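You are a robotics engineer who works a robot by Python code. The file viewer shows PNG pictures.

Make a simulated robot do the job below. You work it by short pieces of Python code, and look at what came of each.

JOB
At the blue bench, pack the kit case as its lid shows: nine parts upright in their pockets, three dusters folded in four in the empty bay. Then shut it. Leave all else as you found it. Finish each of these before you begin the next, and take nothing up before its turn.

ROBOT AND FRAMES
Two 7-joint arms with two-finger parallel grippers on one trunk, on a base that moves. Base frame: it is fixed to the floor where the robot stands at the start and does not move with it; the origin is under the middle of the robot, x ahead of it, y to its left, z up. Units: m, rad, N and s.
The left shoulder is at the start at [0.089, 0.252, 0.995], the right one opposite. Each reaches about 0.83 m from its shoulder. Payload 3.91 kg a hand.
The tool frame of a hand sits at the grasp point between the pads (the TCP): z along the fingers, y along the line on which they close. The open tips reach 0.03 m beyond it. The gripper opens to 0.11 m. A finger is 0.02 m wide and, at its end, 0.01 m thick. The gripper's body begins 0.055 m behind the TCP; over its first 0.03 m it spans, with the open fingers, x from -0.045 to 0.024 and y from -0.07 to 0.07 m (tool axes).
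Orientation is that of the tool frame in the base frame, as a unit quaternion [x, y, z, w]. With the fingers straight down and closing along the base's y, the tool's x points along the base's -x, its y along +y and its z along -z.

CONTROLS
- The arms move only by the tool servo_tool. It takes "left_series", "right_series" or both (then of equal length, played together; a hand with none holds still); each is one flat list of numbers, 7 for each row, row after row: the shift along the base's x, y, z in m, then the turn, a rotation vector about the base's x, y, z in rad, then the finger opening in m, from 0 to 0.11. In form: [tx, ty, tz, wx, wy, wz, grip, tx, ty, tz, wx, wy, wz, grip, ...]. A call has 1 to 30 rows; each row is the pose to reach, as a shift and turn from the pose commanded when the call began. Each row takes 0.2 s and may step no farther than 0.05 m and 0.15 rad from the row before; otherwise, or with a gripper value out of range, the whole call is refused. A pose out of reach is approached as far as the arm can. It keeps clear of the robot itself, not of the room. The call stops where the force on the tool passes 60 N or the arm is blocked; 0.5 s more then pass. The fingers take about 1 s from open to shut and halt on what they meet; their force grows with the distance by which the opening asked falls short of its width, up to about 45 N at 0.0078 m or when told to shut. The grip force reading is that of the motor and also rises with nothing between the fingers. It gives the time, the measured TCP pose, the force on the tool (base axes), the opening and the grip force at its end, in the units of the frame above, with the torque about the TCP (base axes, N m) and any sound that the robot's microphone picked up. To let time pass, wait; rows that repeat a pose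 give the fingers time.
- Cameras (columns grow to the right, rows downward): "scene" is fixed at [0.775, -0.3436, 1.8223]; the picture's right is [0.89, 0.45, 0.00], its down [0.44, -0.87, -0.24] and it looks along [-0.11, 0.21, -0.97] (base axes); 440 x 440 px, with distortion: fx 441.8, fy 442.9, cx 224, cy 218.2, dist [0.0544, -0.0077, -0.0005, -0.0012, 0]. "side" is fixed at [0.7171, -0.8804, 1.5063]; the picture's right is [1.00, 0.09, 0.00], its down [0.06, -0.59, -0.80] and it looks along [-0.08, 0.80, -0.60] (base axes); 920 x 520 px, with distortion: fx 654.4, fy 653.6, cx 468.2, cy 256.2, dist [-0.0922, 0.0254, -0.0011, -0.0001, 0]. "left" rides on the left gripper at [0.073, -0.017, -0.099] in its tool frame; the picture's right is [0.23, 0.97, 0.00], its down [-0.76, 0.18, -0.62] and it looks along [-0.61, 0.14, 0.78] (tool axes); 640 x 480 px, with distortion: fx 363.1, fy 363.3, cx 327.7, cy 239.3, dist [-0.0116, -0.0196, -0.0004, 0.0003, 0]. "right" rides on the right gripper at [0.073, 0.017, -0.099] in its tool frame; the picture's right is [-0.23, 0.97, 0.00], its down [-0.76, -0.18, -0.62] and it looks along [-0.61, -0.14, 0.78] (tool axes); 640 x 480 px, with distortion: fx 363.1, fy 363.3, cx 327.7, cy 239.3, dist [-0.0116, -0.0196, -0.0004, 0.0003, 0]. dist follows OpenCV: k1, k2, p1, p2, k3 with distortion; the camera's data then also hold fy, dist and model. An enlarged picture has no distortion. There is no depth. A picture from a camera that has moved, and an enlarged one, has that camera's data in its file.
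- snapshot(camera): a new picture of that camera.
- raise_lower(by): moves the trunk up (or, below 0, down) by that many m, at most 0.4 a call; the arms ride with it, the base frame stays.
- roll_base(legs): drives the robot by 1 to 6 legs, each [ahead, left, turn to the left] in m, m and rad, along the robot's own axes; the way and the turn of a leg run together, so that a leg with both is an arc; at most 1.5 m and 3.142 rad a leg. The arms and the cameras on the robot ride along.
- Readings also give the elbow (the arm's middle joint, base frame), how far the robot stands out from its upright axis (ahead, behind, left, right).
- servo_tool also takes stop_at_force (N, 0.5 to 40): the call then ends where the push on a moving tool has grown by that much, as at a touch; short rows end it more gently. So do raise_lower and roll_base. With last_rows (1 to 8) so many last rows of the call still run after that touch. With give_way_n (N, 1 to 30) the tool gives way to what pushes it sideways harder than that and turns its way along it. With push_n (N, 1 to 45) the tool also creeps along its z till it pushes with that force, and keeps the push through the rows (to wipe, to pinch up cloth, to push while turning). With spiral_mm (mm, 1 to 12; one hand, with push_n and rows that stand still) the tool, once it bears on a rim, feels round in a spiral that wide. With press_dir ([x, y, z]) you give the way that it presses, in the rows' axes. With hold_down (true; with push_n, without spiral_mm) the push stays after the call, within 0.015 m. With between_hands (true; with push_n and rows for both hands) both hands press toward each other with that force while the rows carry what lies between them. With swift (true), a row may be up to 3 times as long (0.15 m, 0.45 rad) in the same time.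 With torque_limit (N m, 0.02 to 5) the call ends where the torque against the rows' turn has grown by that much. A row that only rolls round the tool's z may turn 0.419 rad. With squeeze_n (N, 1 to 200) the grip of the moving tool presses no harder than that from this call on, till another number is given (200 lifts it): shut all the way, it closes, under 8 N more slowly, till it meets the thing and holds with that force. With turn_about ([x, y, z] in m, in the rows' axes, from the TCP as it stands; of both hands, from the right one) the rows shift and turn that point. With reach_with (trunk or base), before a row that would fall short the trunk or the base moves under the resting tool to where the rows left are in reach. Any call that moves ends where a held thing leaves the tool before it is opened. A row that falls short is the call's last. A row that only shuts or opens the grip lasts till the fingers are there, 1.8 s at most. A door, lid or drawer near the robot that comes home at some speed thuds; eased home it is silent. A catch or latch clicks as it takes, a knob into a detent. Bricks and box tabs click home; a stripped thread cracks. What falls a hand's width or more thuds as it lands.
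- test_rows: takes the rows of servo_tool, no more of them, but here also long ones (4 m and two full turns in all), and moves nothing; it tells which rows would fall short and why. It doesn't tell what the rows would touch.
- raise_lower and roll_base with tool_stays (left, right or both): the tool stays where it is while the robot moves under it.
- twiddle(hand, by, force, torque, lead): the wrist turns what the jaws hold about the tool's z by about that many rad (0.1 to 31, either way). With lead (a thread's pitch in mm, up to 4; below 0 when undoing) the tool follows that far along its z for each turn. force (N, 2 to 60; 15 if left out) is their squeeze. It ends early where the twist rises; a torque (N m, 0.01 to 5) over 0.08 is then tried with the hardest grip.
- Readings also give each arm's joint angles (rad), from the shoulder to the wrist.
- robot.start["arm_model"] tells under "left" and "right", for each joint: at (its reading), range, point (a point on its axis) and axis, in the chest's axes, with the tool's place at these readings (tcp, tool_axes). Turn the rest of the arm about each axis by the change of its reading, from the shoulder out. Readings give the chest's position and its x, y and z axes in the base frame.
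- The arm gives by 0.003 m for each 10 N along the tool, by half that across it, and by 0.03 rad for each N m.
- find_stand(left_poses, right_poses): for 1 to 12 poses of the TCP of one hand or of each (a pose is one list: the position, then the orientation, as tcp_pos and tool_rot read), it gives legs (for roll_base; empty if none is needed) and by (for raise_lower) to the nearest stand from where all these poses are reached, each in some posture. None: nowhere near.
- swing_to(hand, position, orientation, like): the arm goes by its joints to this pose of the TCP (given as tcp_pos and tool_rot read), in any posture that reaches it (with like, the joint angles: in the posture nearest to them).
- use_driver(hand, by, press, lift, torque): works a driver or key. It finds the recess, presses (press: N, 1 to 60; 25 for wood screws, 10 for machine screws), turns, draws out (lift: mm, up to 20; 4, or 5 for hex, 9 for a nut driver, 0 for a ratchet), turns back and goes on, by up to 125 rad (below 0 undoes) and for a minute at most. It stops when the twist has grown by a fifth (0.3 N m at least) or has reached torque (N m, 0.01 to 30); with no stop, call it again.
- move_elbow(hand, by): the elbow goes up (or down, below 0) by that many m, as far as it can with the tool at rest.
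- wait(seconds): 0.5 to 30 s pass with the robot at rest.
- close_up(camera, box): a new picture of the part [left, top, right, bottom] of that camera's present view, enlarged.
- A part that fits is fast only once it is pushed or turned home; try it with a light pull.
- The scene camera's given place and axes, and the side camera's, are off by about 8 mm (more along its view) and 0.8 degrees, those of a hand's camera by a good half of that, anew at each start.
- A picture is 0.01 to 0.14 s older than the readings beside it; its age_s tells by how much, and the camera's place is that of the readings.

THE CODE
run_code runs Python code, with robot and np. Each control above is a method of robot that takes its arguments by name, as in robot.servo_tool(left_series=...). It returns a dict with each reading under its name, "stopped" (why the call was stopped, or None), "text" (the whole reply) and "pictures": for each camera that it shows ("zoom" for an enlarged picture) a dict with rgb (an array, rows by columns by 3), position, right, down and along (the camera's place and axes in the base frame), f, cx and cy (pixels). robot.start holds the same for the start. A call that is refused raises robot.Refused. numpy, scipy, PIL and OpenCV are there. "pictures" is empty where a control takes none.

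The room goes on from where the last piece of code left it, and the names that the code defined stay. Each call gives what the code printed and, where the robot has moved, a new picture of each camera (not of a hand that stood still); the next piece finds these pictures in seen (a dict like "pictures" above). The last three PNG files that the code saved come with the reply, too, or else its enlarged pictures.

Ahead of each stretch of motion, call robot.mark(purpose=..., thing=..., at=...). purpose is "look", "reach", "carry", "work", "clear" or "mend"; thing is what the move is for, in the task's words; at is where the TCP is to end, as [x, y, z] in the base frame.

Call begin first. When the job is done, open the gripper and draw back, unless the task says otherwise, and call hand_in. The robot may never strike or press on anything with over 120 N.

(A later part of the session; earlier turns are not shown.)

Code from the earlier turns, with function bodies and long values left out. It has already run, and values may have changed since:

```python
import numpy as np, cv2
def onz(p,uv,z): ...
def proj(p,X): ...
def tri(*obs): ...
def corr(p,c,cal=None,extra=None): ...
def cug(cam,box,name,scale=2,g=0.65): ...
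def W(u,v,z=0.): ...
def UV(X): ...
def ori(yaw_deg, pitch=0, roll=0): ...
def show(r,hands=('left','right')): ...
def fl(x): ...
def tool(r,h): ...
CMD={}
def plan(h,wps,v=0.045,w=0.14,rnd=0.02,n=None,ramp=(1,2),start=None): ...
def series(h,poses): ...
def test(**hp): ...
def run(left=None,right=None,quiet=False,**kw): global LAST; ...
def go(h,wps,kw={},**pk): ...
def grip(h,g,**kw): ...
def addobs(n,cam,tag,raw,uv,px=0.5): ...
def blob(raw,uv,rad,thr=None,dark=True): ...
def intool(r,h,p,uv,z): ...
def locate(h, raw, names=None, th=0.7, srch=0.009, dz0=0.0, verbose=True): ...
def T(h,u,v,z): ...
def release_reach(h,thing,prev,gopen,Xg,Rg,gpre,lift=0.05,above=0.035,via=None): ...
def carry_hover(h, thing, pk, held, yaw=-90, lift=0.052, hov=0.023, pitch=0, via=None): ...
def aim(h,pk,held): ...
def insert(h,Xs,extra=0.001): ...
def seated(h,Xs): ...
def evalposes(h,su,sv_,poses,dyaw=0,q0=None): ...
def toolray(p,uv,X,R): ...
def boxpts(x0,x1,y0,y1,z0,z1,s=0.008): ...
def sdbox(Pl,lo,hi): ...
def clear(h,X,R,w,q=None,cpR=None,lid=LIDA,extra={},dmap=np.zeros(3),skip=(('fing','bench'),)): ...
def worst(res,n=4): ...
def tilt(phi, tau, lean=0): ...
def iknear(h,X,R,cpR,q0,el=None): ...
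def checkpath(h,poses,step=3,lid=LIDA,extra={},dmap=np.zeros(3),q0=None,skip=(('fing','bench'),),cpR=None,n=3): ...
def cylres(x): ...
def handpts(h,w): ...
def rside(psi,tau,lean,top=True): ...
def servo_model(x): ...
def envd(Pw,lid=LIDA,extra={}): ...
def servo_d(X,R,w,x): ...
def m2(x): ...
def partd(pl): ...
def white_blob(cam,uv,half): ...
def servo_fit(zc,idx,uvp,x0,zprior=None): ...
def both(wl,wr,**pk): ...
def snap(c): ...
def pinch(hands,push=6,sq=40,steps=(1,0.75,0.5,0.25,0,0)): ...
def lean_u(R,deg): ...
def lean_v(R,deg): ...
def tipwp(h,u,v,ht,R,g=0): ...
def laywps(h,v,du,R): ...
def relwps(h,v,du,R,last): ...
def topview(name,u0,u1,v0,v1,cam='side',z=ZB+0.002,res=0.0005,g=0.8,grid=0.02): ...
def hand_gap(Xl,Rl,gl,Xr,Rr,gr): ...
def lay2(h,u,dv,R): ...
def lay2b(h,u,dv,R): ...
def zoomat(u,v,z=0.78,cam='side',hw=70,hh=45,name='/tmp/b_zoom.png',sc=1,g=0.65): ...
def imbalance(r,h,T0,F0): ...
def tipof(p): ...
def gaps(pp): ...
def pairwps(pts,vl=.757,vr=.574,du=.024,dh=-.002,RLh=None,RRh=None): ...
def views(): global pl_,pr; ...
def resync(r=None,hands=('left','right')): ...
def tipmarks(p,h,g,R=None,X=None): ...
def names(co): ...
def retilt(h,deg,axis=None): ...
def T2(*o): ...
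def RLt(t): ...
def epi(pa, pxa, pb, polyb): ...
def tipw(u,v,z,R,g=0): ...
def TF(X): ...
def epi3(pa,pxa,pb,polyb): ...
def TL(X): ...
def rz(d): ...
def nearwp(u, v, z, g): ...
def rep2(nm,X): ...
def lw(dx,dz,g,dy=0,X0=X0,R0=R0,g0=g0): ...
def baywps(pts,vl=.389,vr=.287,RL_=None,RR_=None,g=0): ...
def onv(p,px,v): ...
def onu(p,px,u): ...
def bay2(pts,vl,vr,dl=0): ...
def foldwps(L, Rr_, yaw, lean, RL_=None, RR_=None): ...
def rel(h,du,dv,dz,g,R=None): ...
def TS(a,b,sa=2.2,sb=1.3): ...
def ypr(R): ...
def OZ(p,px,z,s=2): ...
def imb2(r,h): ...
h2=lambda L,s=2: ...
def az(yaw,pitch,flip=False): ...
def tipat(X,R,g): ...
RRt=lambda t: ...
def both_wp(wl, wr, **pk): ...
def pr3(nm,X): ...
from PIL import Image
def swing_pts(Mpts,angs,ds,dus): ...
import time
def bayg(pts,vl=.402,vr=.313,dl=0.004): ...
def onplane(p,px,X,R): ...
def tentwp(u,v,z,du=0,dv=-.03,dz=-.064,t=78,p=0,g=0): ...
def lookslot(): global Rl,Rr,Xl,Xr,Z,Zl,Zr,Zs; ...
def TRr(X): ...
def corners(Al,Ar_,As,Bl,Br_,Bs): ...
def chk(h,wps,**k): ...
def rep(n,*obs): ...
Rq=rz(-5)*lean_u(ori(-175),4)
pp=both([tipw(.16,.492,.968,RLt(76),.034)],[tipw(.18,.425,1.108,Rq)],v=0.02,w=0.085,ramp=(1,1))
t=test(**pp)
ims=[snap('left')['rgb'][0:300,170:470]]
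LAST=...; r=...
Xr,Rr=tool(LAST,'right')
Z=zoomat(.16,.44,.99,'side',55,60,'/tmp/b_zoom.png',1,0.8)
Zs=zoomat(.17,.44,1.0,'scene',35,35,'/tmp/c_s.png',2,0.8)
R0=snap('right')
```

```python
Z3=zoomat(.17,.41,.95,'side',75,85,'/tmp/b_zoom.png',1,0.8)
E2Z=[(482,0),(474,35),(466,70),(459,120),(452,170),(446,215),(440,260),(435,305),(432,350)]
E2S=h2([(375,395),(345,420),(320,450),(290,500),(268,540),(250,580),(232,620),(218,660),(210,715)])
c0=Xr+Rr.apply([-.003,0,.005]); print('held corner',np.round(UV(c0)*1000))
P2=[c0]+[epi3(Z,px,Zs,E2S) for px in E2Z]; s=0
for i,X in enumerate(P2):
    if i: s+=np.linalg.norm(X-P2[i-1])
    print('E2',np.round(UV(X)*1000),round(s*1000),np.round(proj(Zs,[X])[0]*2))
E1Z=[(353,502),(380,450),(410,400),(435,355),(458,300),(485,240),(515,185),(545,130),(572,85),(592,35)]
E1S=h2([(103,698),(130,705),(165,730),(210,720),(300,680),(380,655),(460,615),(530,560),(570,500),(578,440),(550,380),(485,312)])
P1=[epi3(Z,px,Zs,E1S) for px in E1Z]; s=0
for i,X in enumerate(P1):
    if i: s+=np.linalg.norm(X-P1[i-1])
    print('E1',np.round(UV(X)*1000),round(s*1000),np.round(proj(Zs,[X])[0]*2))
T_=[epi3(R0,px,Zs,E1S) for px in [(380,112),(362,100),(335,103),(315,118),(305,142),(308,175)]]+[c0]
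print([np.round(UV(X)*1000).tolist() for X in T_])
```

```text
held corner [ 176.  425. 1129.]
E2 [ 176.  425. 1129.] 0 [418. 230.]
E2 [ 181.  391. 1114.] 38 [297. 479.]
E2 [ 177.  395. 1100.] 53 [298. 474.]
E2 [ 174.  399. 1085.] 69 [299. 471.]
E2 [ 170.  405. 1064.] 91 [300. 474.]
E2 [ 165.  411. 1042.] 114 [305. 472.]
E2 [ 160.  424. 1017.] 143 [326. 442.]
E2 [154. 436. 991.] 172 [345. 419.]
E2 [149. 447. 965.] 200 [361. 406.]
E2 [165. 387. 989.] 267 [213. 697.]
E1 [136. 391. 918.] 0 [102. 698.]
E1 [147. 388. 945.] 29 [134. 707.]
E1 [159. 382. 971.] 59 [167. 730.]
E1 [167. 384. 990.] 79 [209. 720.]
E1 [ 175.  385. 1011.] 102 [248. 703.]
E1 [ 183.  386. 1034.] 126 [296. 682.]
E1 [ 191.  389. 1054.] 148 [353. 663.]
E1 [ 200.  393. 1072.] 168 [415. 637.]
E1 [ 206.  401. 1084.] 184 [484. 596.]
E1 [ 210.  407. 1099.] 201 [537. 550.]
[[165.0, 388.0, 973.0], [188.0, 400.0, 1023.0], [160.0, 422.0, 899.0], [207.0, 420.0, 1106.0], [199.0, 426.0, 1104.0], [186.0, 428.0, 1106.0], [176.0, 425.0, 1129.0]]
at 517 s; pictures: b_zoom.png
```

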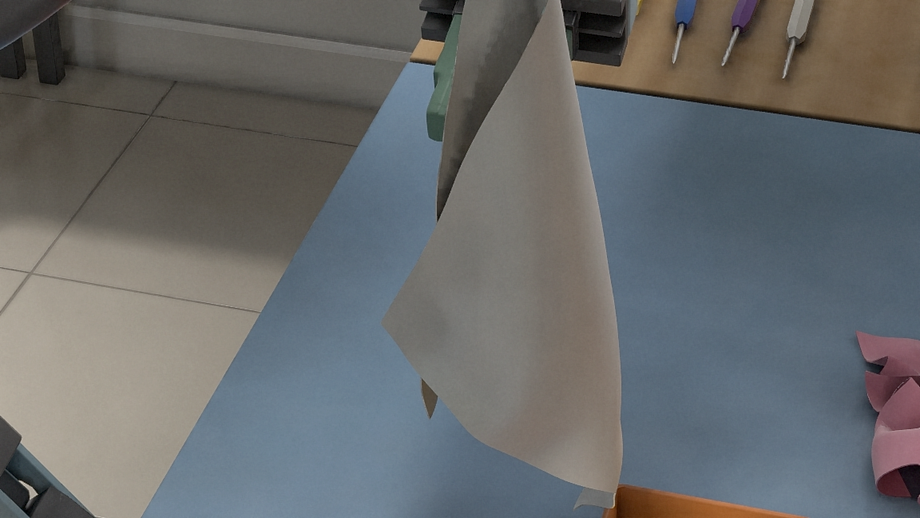

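```python
tr0=tipof(CMD['right']); R00=CMD['right'][1]; M0=W(.1835,.3863,1.036)
Rq=rz(-87)*R00; tq=W(.205,.43,1.108)
Mq=tq+rz(-87).apply(M0-tr0); print(np.round(UV(Mq)*1000))
RLm=rz(17)*RLt(72); zt=RLm.apply([0,0,1])
pp=both([tipat(Mq-zt*0.04,RLm,.036)],[tipat(tq,Rq,0)],v=0.02,w=0.09,ramp=(3,4))
t=test(**pp); print(len(pp['left']),t,gaps(pp)[::3]); assert 'every row' in t and min(g for g,_ in gaps(pp))>20
checkpath('right',pp['right'],30,n=2); checkpath('left',pp['left'],30,n=2)
print(int(1000*hand_gap(*tipat(Mq+zt*.016,RLm,.03),*pp['right'][-1])[0]))
r=run(**pp); time.sleep(3.2)
ims=[snap('left')['rgb'][0:300,170:470]]
for k in range(2):
    r=robot.wait(seconds=0.5); LAST=r
    ims.append(snap('left')['rgb'][0:300,170:470])
Image.fromarray(np.hstack(ims)).resize((1350,450)).save('/tmp/a_seq.png')
Xl,Rl=tool(LAST,'left'); Xr,Rr=tool(LAST,'right')
Z=zoomat(.17,.44,1.0,'side',55,60,'/tmp/b_zoom.png',1,0.8)
Zs=zoomat(.18,.44,1.02,'scene',35,35,'/tmp/c_s.png',2,0.8)
L0=snap('left'); R0=snap('right')
```

```text
[ 167.  424. 1036.]
20 every row is in reach [(139, 155), (126, 143), (110, 129), (95, 115), (82, 102), (68, 91), (58, 84)]
0 [ 179.  425. 1134.] e0.000 m0.30 el [0.1  0.13 1.26] [('fing-case', 310), ('upper-bench', 313)]
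19 [ 205.  432. 1134.] e0.000 m0.14 el [0.08 0.17 1.3 ] [('fing-case', 305), ('upper-bench', 313)]
0 [160. 517. 976.] e0.000 m0.30 el [0.04 0.98 1.01] [('fing-case', 177), ('body-bench', 177)]
19 [ 148.  485. 1056.] e0.000 m0.08 el [0.07 0.96 1.07] [('elbow-shelf', 186), ('fore-shelf', 186)]
41
t=520.9 stopped=None
  left uvz [ 147.9  484.6 1056.6] ypr [106.8 -72.3  -0.2] w 0.0339 gf 0.1 F [-1.8, 0.3, 1.7] q [ 2.01  0.83 -1.39  2.43 -2.15  0.54  0.66] el [0.07 0.96 1.07]
  right uvz [ 204.6  431.3 1134. ] ypr [93.2 -3.8  0.5] w 0.0018 gf 45.1 F [-0.5, 0.2, -0.2] q [ 2.79  0.3  -1.75  1.59 -0.94  1.67  2.75] el [0.08 0.16 1.29]
   > left joints allow a turn about the tool's z of: [4.538, -3.142] | right joints allow a turn about the tool's z of: [0.349, -5.934]
at 522 s; pictures: scene, right, left, side, a_seq.png, b_zoom.png, c_s.png
```

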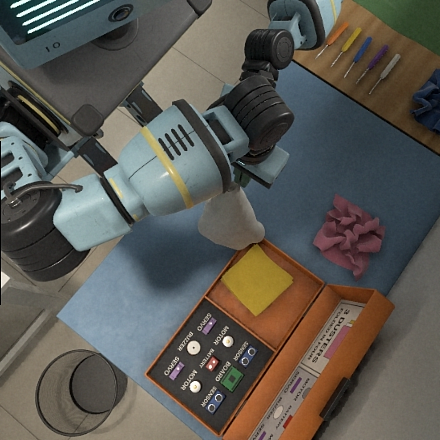

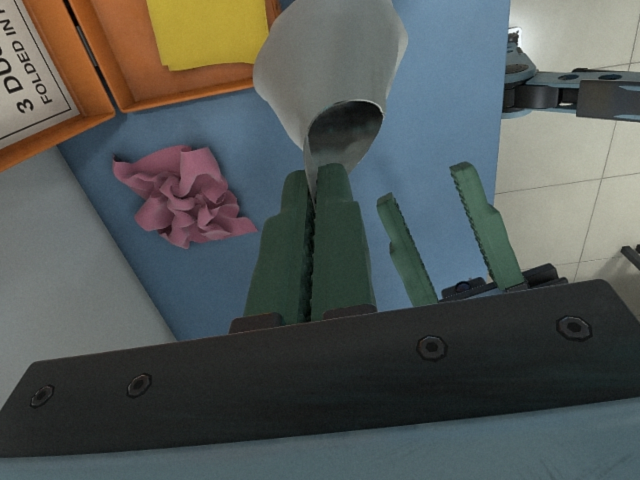

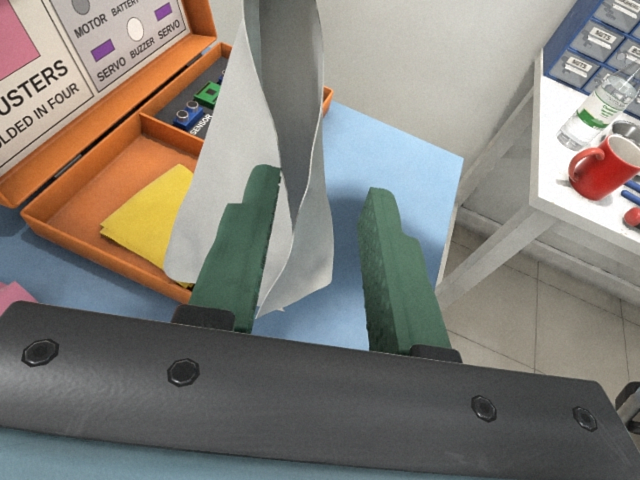

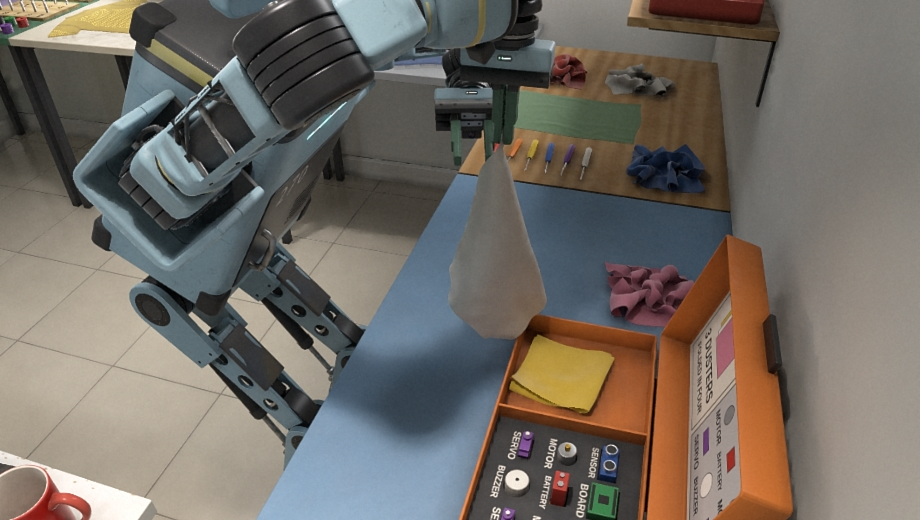

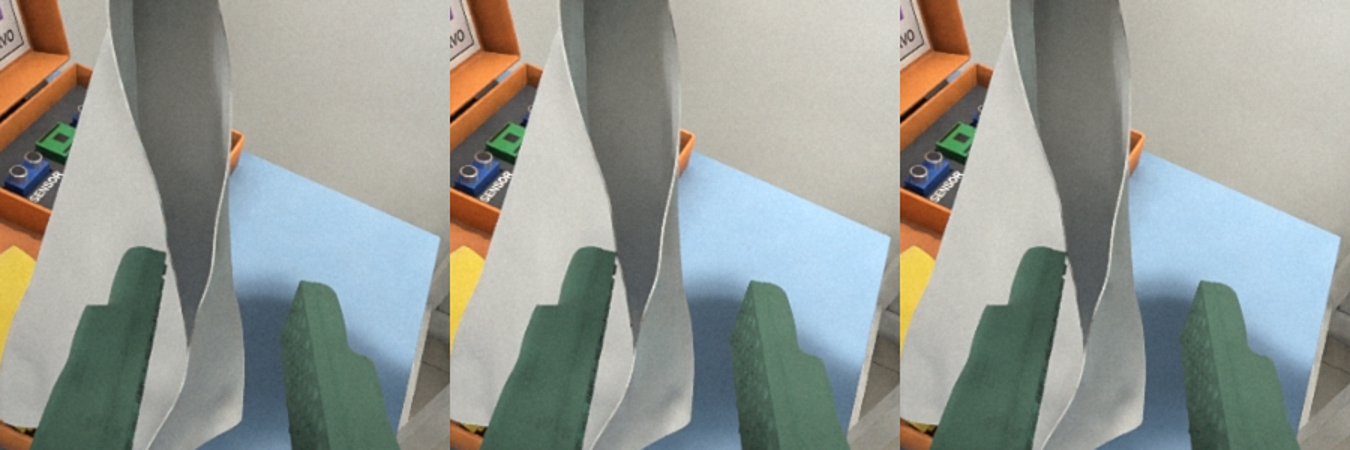

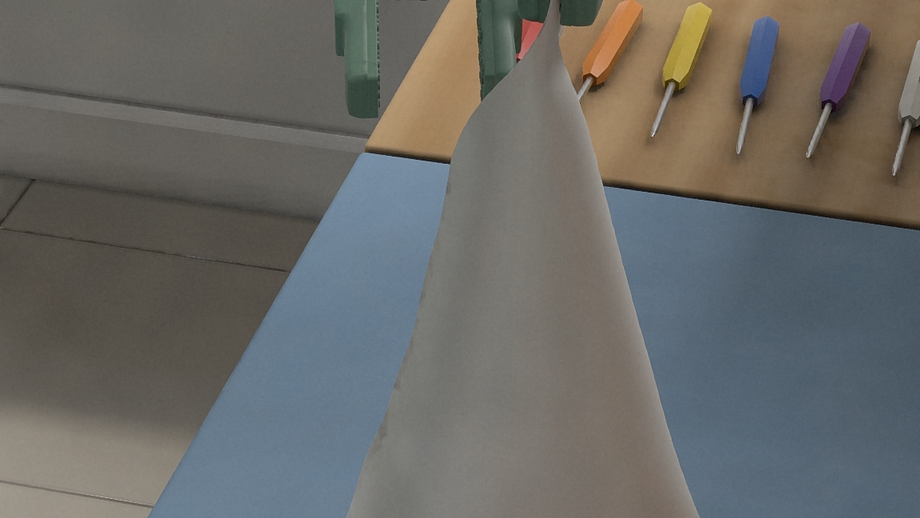

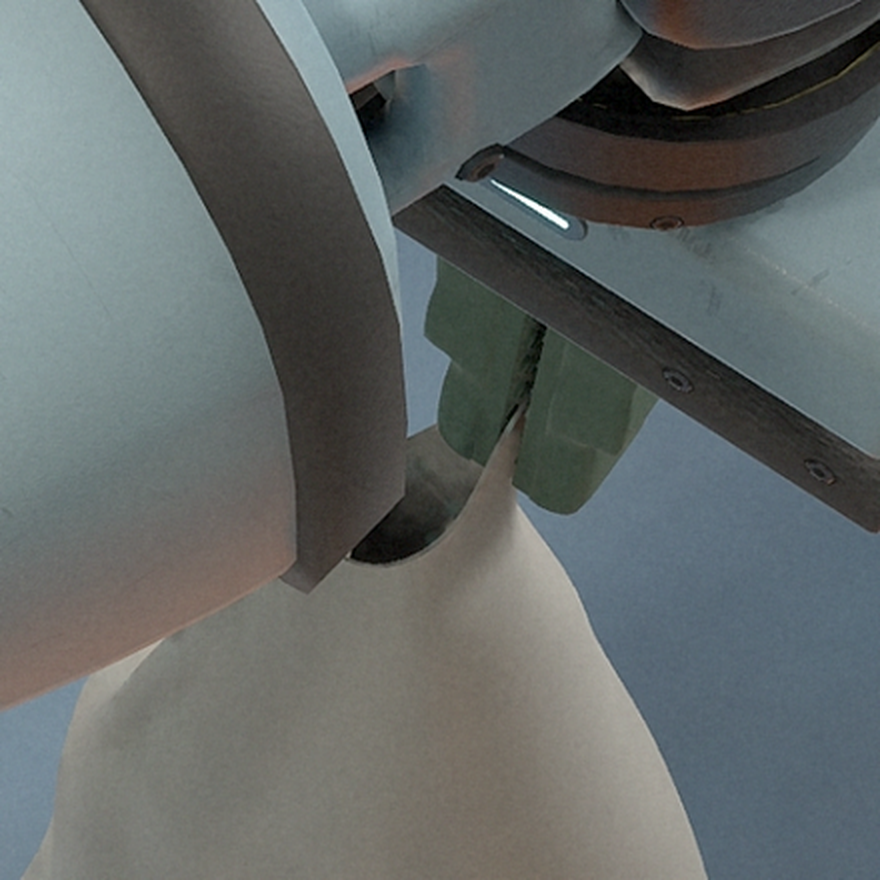

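```python
off=W(.003,.006,0)-W(0,0,0)
Pq=[tq+rz(-87).apply(X+off-tr0) for X in P1]; Mq=tq+rz(-87).apply(M0+off-tr0)
print('M',np.round(UV(Mq)*1000),TL(Mq))
Zl=corr(cug('left',[200,20,440,340],'/tmp/a_l.png',2,1.1),'left')
im=np.array(Image.open('/tmp/a_l.png').convert('RGB'))
for X in Pq:
    q=proj(Zl,[X])[0]*2; cv2.circle(im,(int(q[0]),int(q[1])),4,(255,0,0),-1)
q=proj(Zl,[Mq])[0]*2; cv2.circle(im,(int(q[0]),int(q[1])),7,(0,255,255),2)
Image.fromarray(im).save('/tmp/a_l.png')
Zr=corr(cug('right',[280,70,440,200],'/tmp/b_r.png',2,1.1),'right')
im=np.array(Image.open('/tmp/b_r.png').convert('RGB'))
for X in Pq:
    q=proj(Zr,[X])[0]*2; cv2.circle(im,(int(q[0]),int(q[1])),4,(255,0,0),-1)
q=proj(Zr,[Mq])[0]*2; cv2.circle(im,(int(q[0]),int(q[1])),7,(0,255,255),2)
Image.fromarray(im).save('/tmp/b_r.png')
```

```text
M [ 173.  422. 1036.] [ 0.9 -5.3 70.4]
at 522 s; pictures: a_l.png, b_r.png
```

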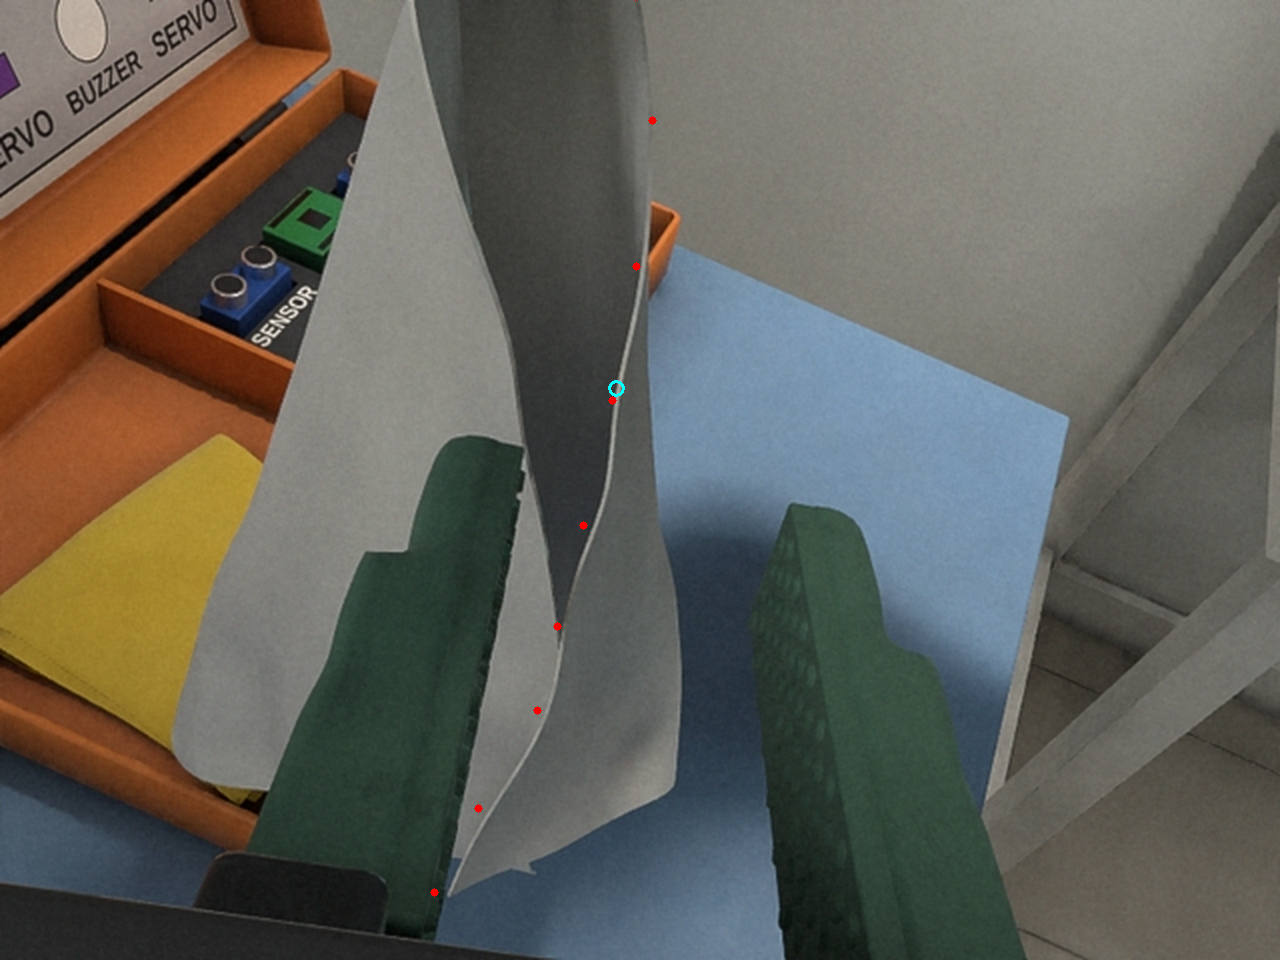

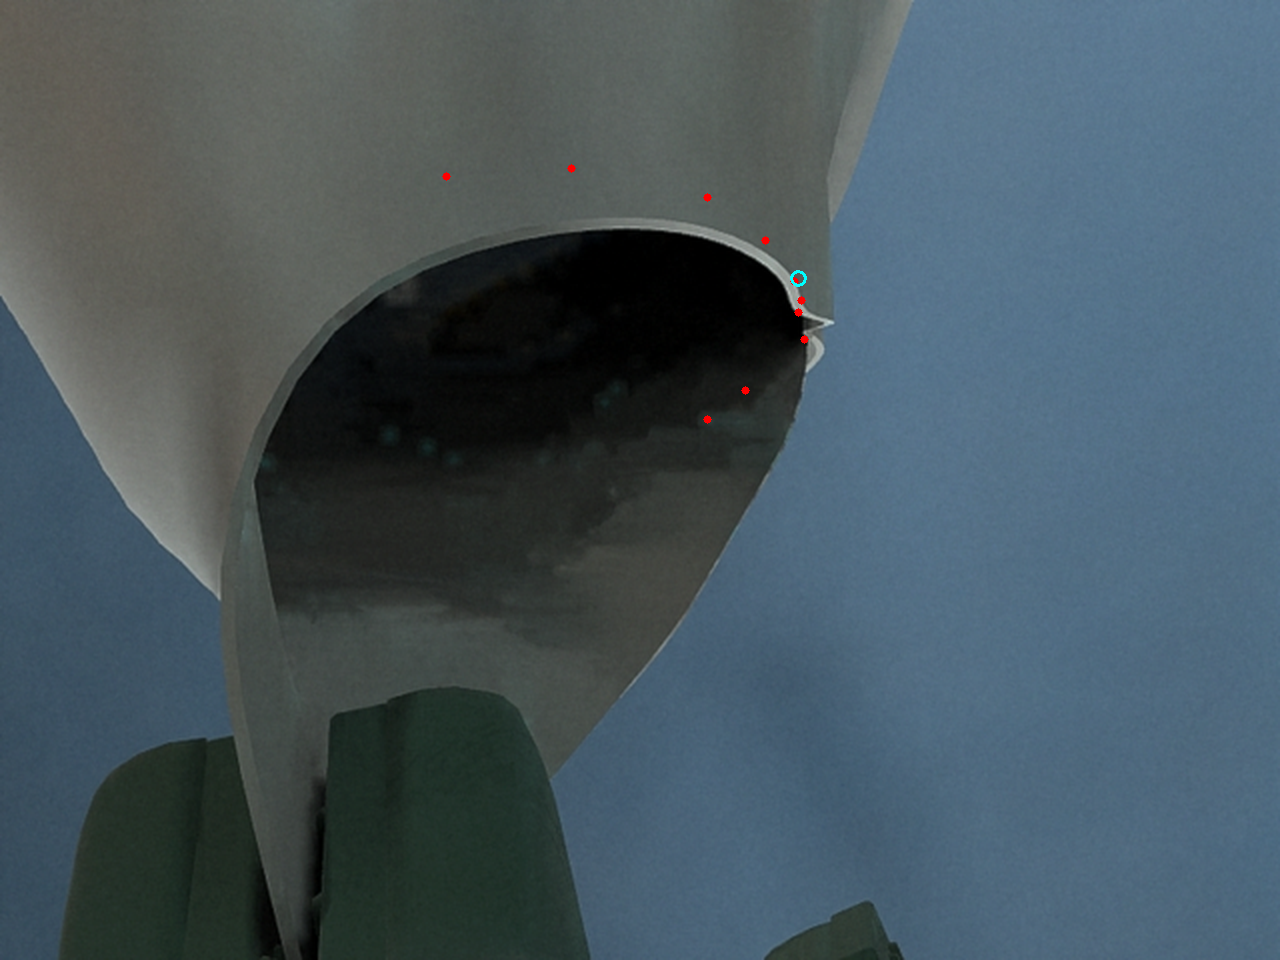

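```python
E2R=h2([(550,778),(620,700),(690,600),(750,510),(795,420),(805,370)])
for px in h2([(412,0),(440,120),(475,230),(505,330),(520,420),(545,540),(560,620)]):
    X=epi3(Zl,px,Zr,E2R); print('E2',TL(X),np.round(UV(X)*1000),tri((Zl,px),(Zr,proj(Zr,[X])[0]))[1][0])
E1R=h2([(420,265),(520,232),(620,222),(700,230),(760,252),(790,285),(800,312),(830,323)])
for px in h2([(650,120),(640,270),(618,390),(598,520),(563,630)]):
    X=epi3(Zl,px,Zr,E1R); print('E1',TL(X),np.round(UV(X)*1000),tri((Zl,px),(Zr,proj(Zr,[X])[0]))[1][0])
print([TL(X).tolist() for X in Pq])
print('right cam sees left tips',[TL(onz(R0,px,1.04)) for px in [(393,196),(452,170)]])
```

```text
E2 [ 51.5 -34.3  49. ] [ 199.  435. 1091.] 0.0025
E2 [ 40.2 -33.   48.4] [ 196.  438. 1080.] 0.0009
E2 [ 28.2 -29.1  49. ] [ 192.  440. 1069.] 0.0
E2 [ 14.6 -23.6  51.7] [ 186.  440. 1055.] 0.0
E2 [  0.3 -19.6  53.9] [ 182.  441. 1040.] 0.0
E2 [-23.2 -12.3  58.8] [ 174.  441. 1017.] 0.0
E2 [-42.9  -7.3  63.8] [169. 441. 996.] 0.0003
E1 [40.8 -8.8 74. ] [ 180.  408. 1073.] 0.0
E1 [21.1 -5.9 69.3] [ 175.  417. 1056.] 0.0
E1 [ 2.1 -5.3 67.5] [ 172.  424. 1038.] 0.0
E1 [-22.1  -4.1  66.7] [ 169.  431. 1015.] 0.0002
E1 [-48.3  -5.5  68. ] [168. 438. 990.] 0.0
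[[-125.5, -21.3, 63.2], [-96.7, -15.0, 64.4], [-68.4, -7.0, 66.5], [-48.4, -6.5, 68.8], [-25.4, -5.8, 69.3], [-1.3, -5.7, 70.4], [20.2, -6.3, 73.1], [40.4, -8.3, 75.9], [54.6, -14.1, 79.7], [70.1, -18.9, 80.7]]
right cam sees left tips [array([-10.8, -18.9,  20.7]), array([-10.4,  18. ,  21.5])]
at 522 s; pictures: none, as the robot has not moved
```

```python
X0,R_,_=CMD['left']
def tw(x,y,z,g,R=None):
    return tipat(Xl+Rl.apply(np.array([x,y,z])/1000),R or R_,g)
wl=[tw(13,4,46,.017),tw(13,4,62,.017),tw(2,-2,67,.017),tw(1,-2.5,84,.017)]
pl=plan('left',wl,v=0.011,rnd=0.004)
t=test(left=pl); print(len(pl),t,[int(1000*hand_gap(*p,*CMD['right'])[0]) for p in pl[::2]]); assert 'every row' in t
r=run(left=pl); time.sleep(2)
Xl,Rl=tool(LAST,'left')
Zl=corr(cug('left',[220,80,420,290],'/tmp/a_l.png',2,1.0),'left')
Zr=corr(cug('right',[290,60,470,230],'/tmp/b_r.png',2,1.0),'right')
Z=zoomat(.17,.42,1.04,'side',35,35,'/tmp/c_zoom.png',1,0.8)
```

```text
8 every row is in reach [53, 46, 46, 40]
t=524.3 stopped=None
  left uvz [ 166.6  431.8 1039.9] ypr [107.8 -72.    0.5] w 0.0168 gf 0.0 F [-1.8, 0.0, 1.9] q [ 1.94  0.63 -1.39  2.31 -2.3   0.61  0.74] el [0.11 0.91 1.05]
   > left joints allow a turn about the tool's z of: [4.538, -3.142]
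at 525 s; pictures: scene, left, side, a_l.png, b_r.png, c_zoom.png
```

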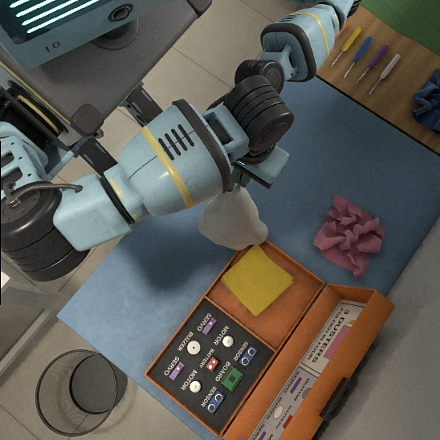

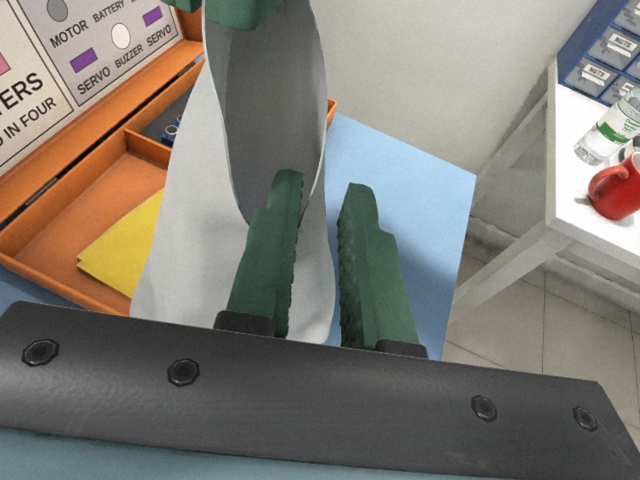

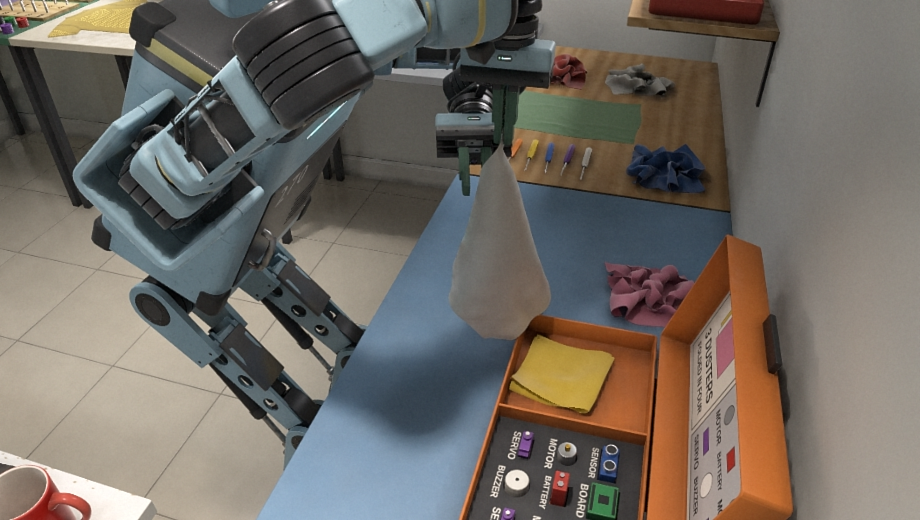

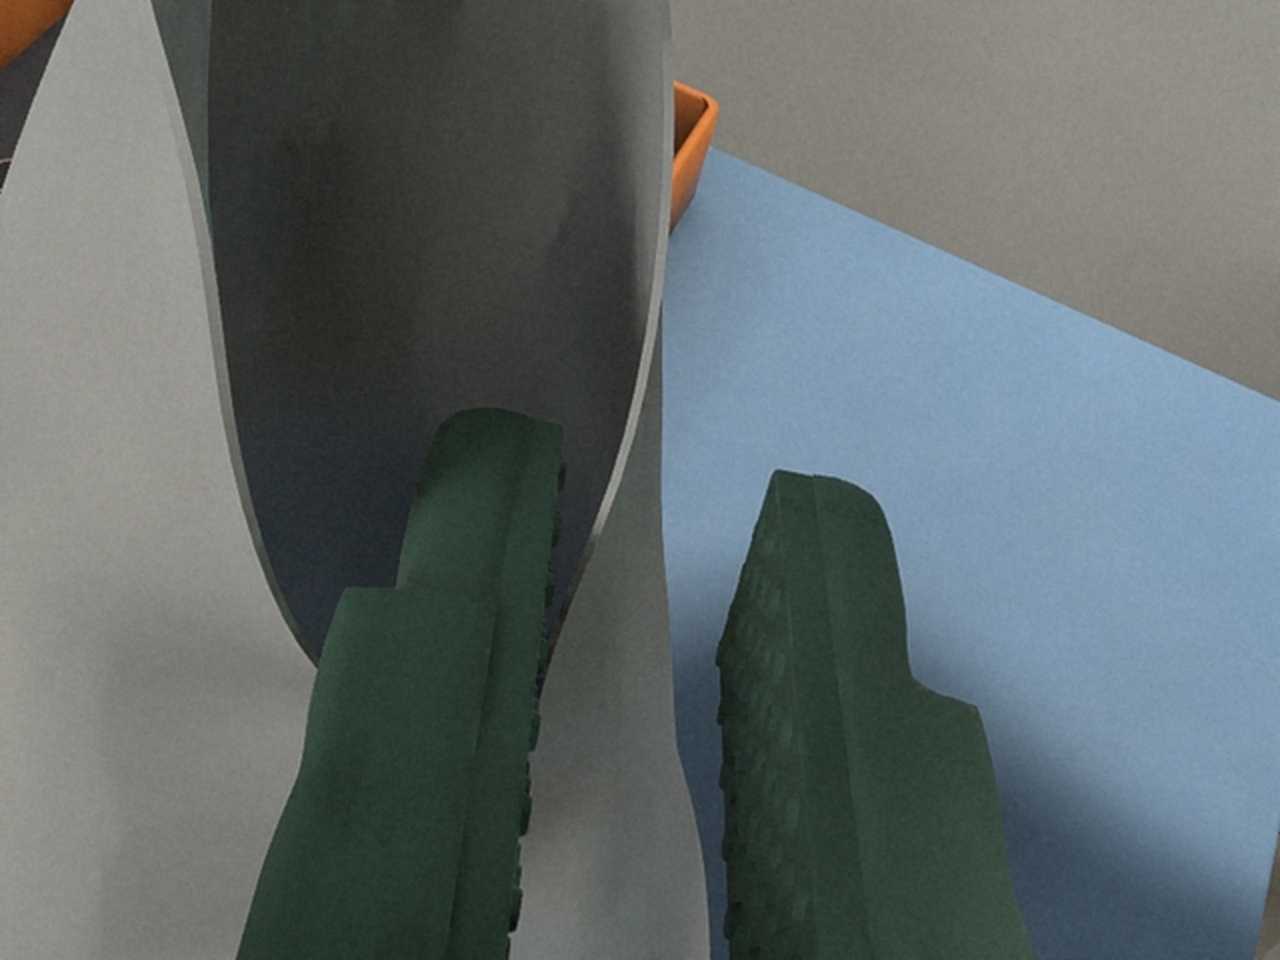

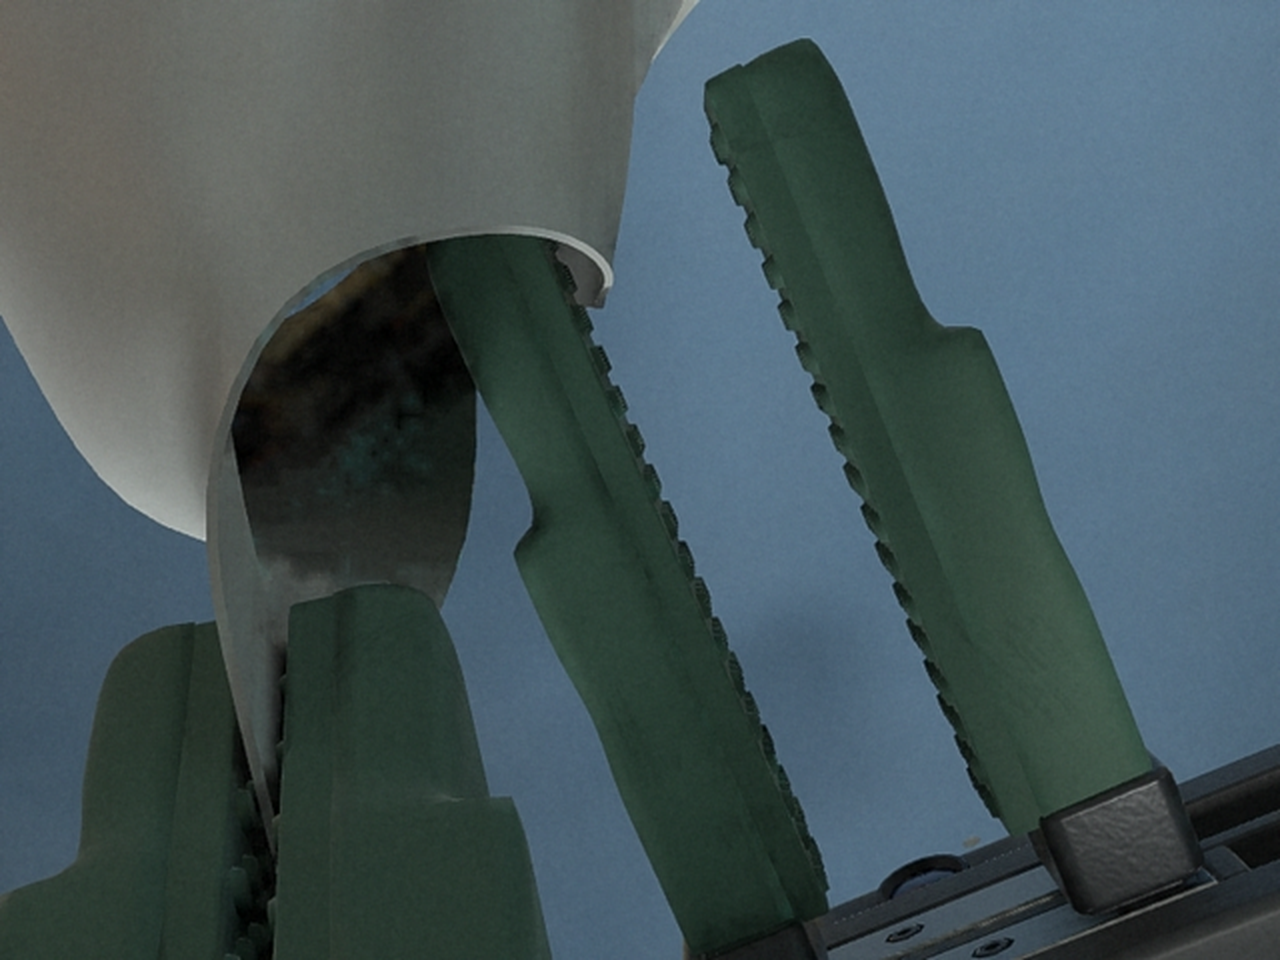

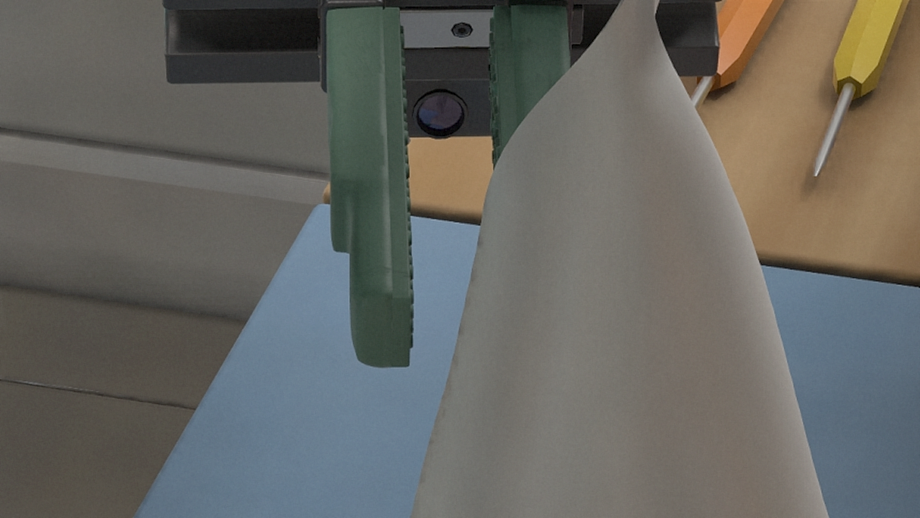

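```python
print(show(LAST))
lookslot()
```

```text
t=524.3 stopped=None
  left uvz [ 166.6  431.8 1039.9] ypr [107.8 -72.    0.5] w 0.0168 gf 0.0 F [-1.8, 0.0, 1.9] q [ 1.94  0.63 -1.39  2.31 -2.3   0.61  0.74] el [0.11 0.91 1.05]
  right uvz [ 204.6  431.4 1134. ] ypr [93.2 -4.   0.5] w 0.0018 gf 45.3 F [-0.7, 0.2, -0.1] q [ 2.78  0.3  -1.75  1.59 -0.94  1.67  2.75] el [0.08 0.16 1.3 ]
None
at 525 s; pictures: a_l.png, b_r.png, c_s.png
```

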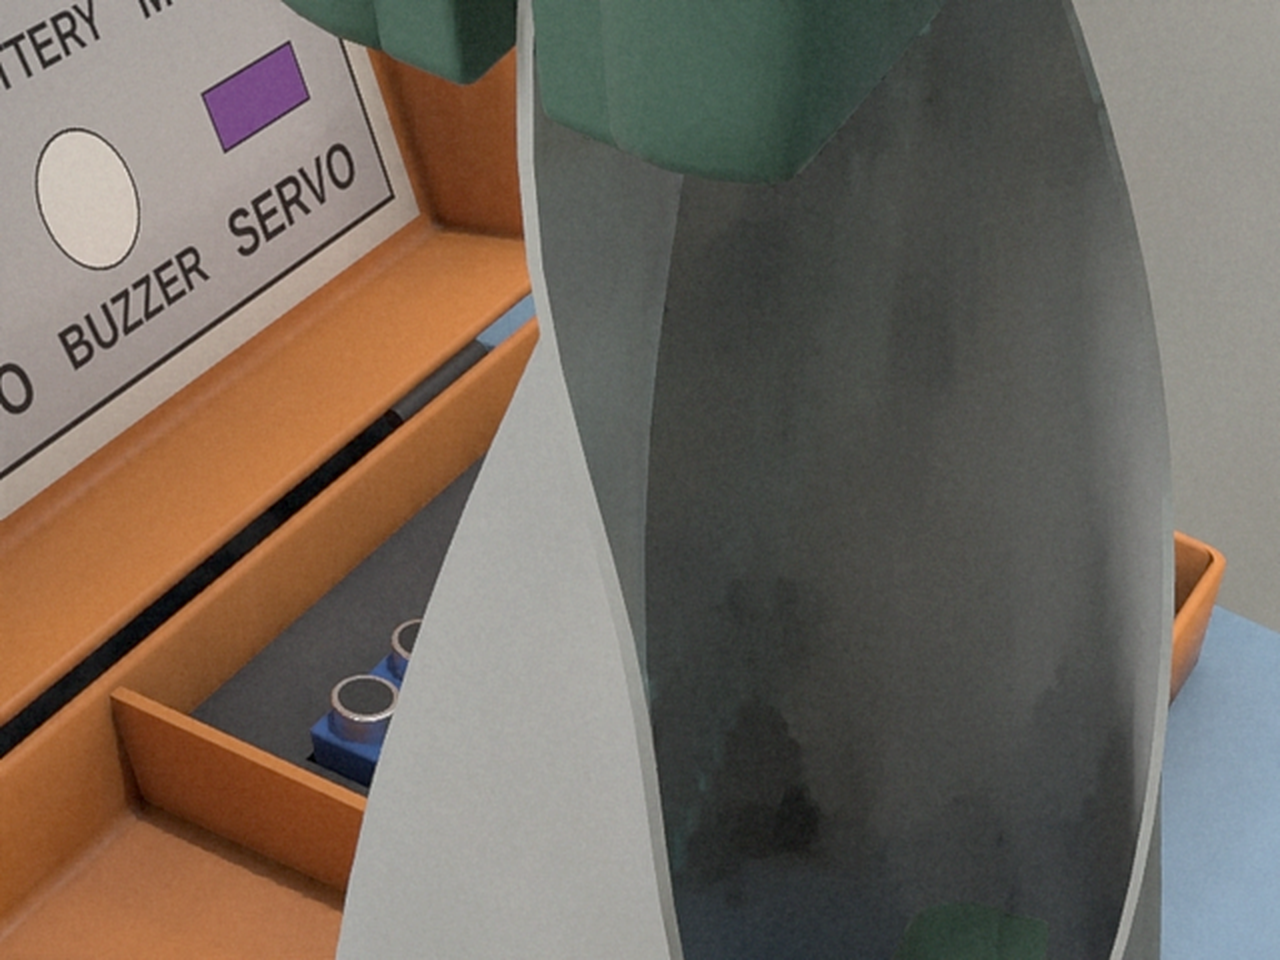

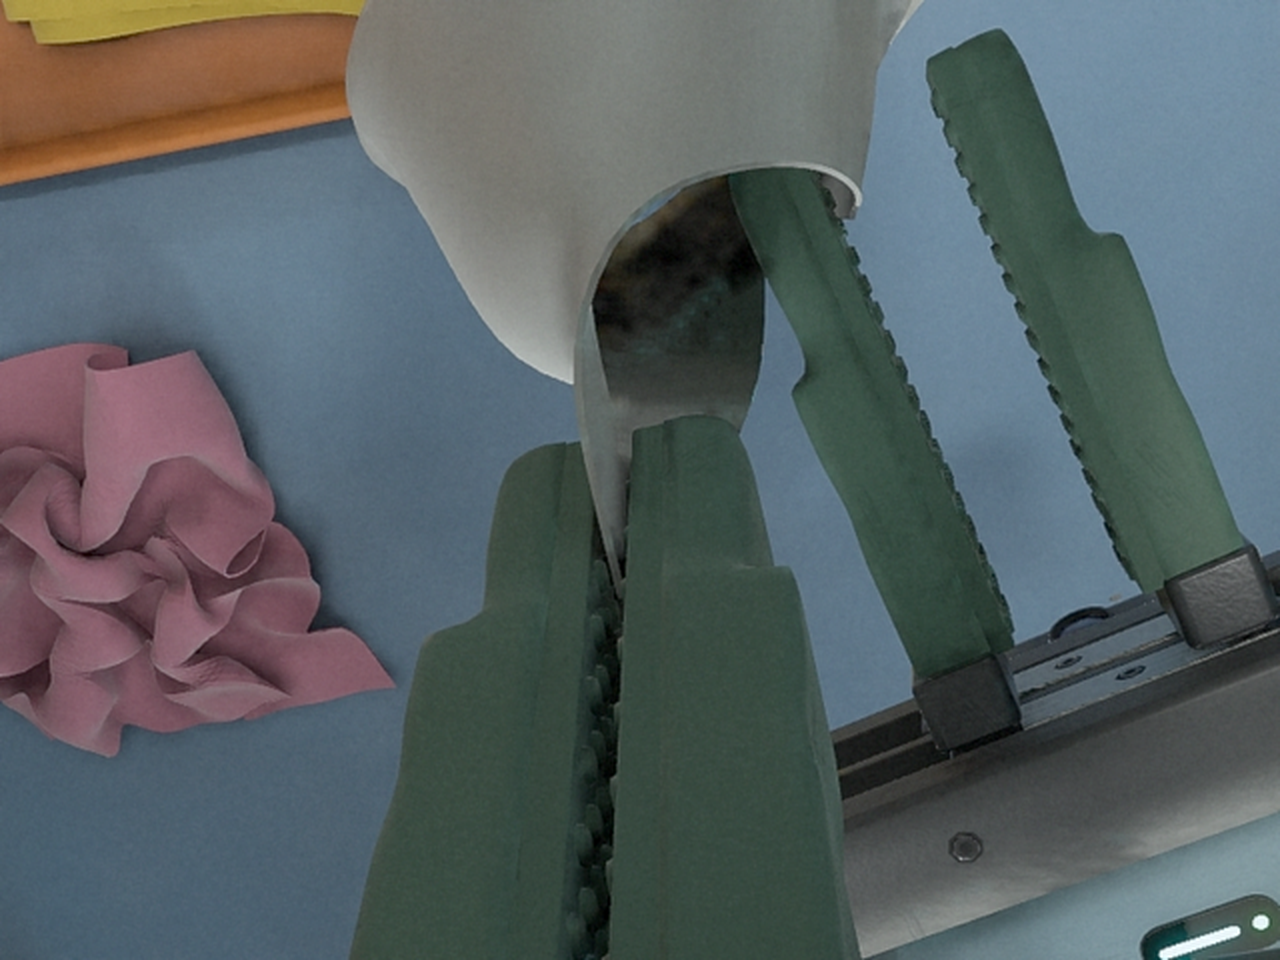

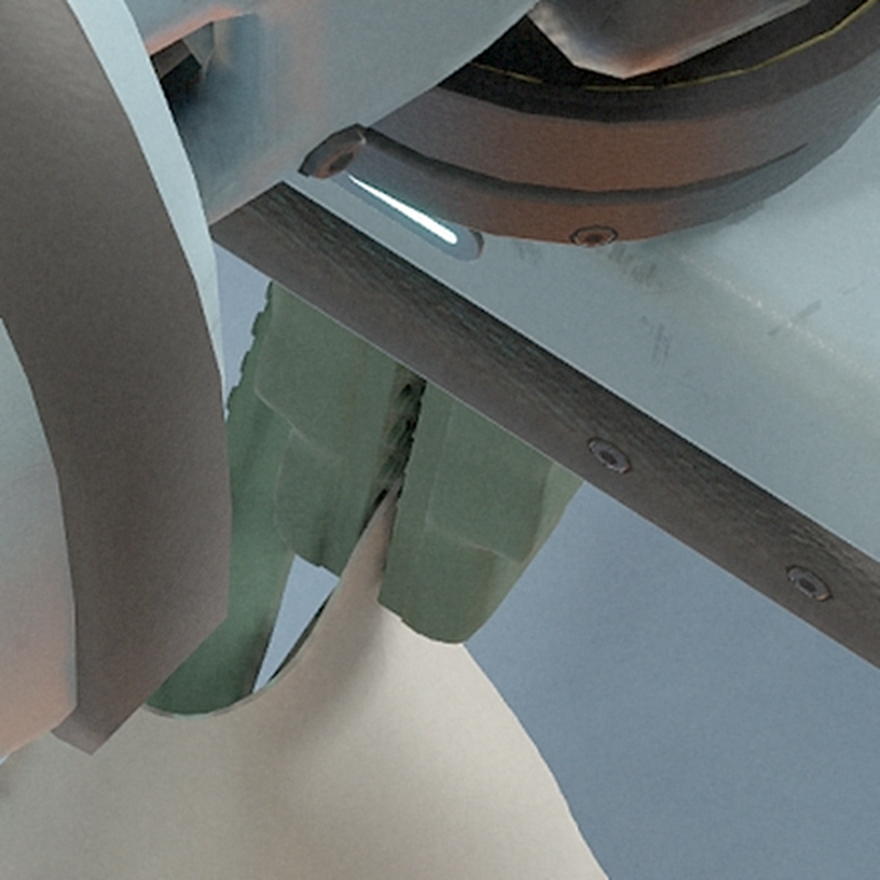

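```python
X,R,g=CMD['left']
X2=X+R.apply([0,-0.004,0.001])
robot.mark(purpose='reach',thing='grey duster, middle of its edge',at=fl(X2))
r=run(left=[[X+R.apply([0,-0.002,0.001]),R,0.013],[X2,R,0.006],[X2,R,0.0],[X2,R,0.0],[X2,R,0.0]],squeeze_n=40)
Xl,Rl=tool(LAST,'left')
Zl=corr(cug('left',[200,120,520,360],'/tmp/a_l.png',2,0.8),'left')
Zr=corr(cug('right',[230,40,470,220],'/tmp/b_r.png',2,0.8),'right')
t=UV(Xl+Rl.apply([0,0,0.02])); Zs=zoomat(*t,'side',70,70,'/tmp/c_s.png',2,0.7)
```

```text
t=526.6 stopped=None
  left uvz [ 170.4  432.3 1040.3] ypr [107.4 -72.    0.2] w 0.0018 gf 44.8 F [-2.0, -0.4, 1.7] q [ 1.95  0.64 -1.4   2.3  -2.28  0.59  0.72] el [0.11 0.91 1.06]
   > left joints allow a turn about the tool's z of: [4.538, -3.316]
at 527 s; pictures: scene, left, side, a_l.png, b_r.png, c_s.png
```

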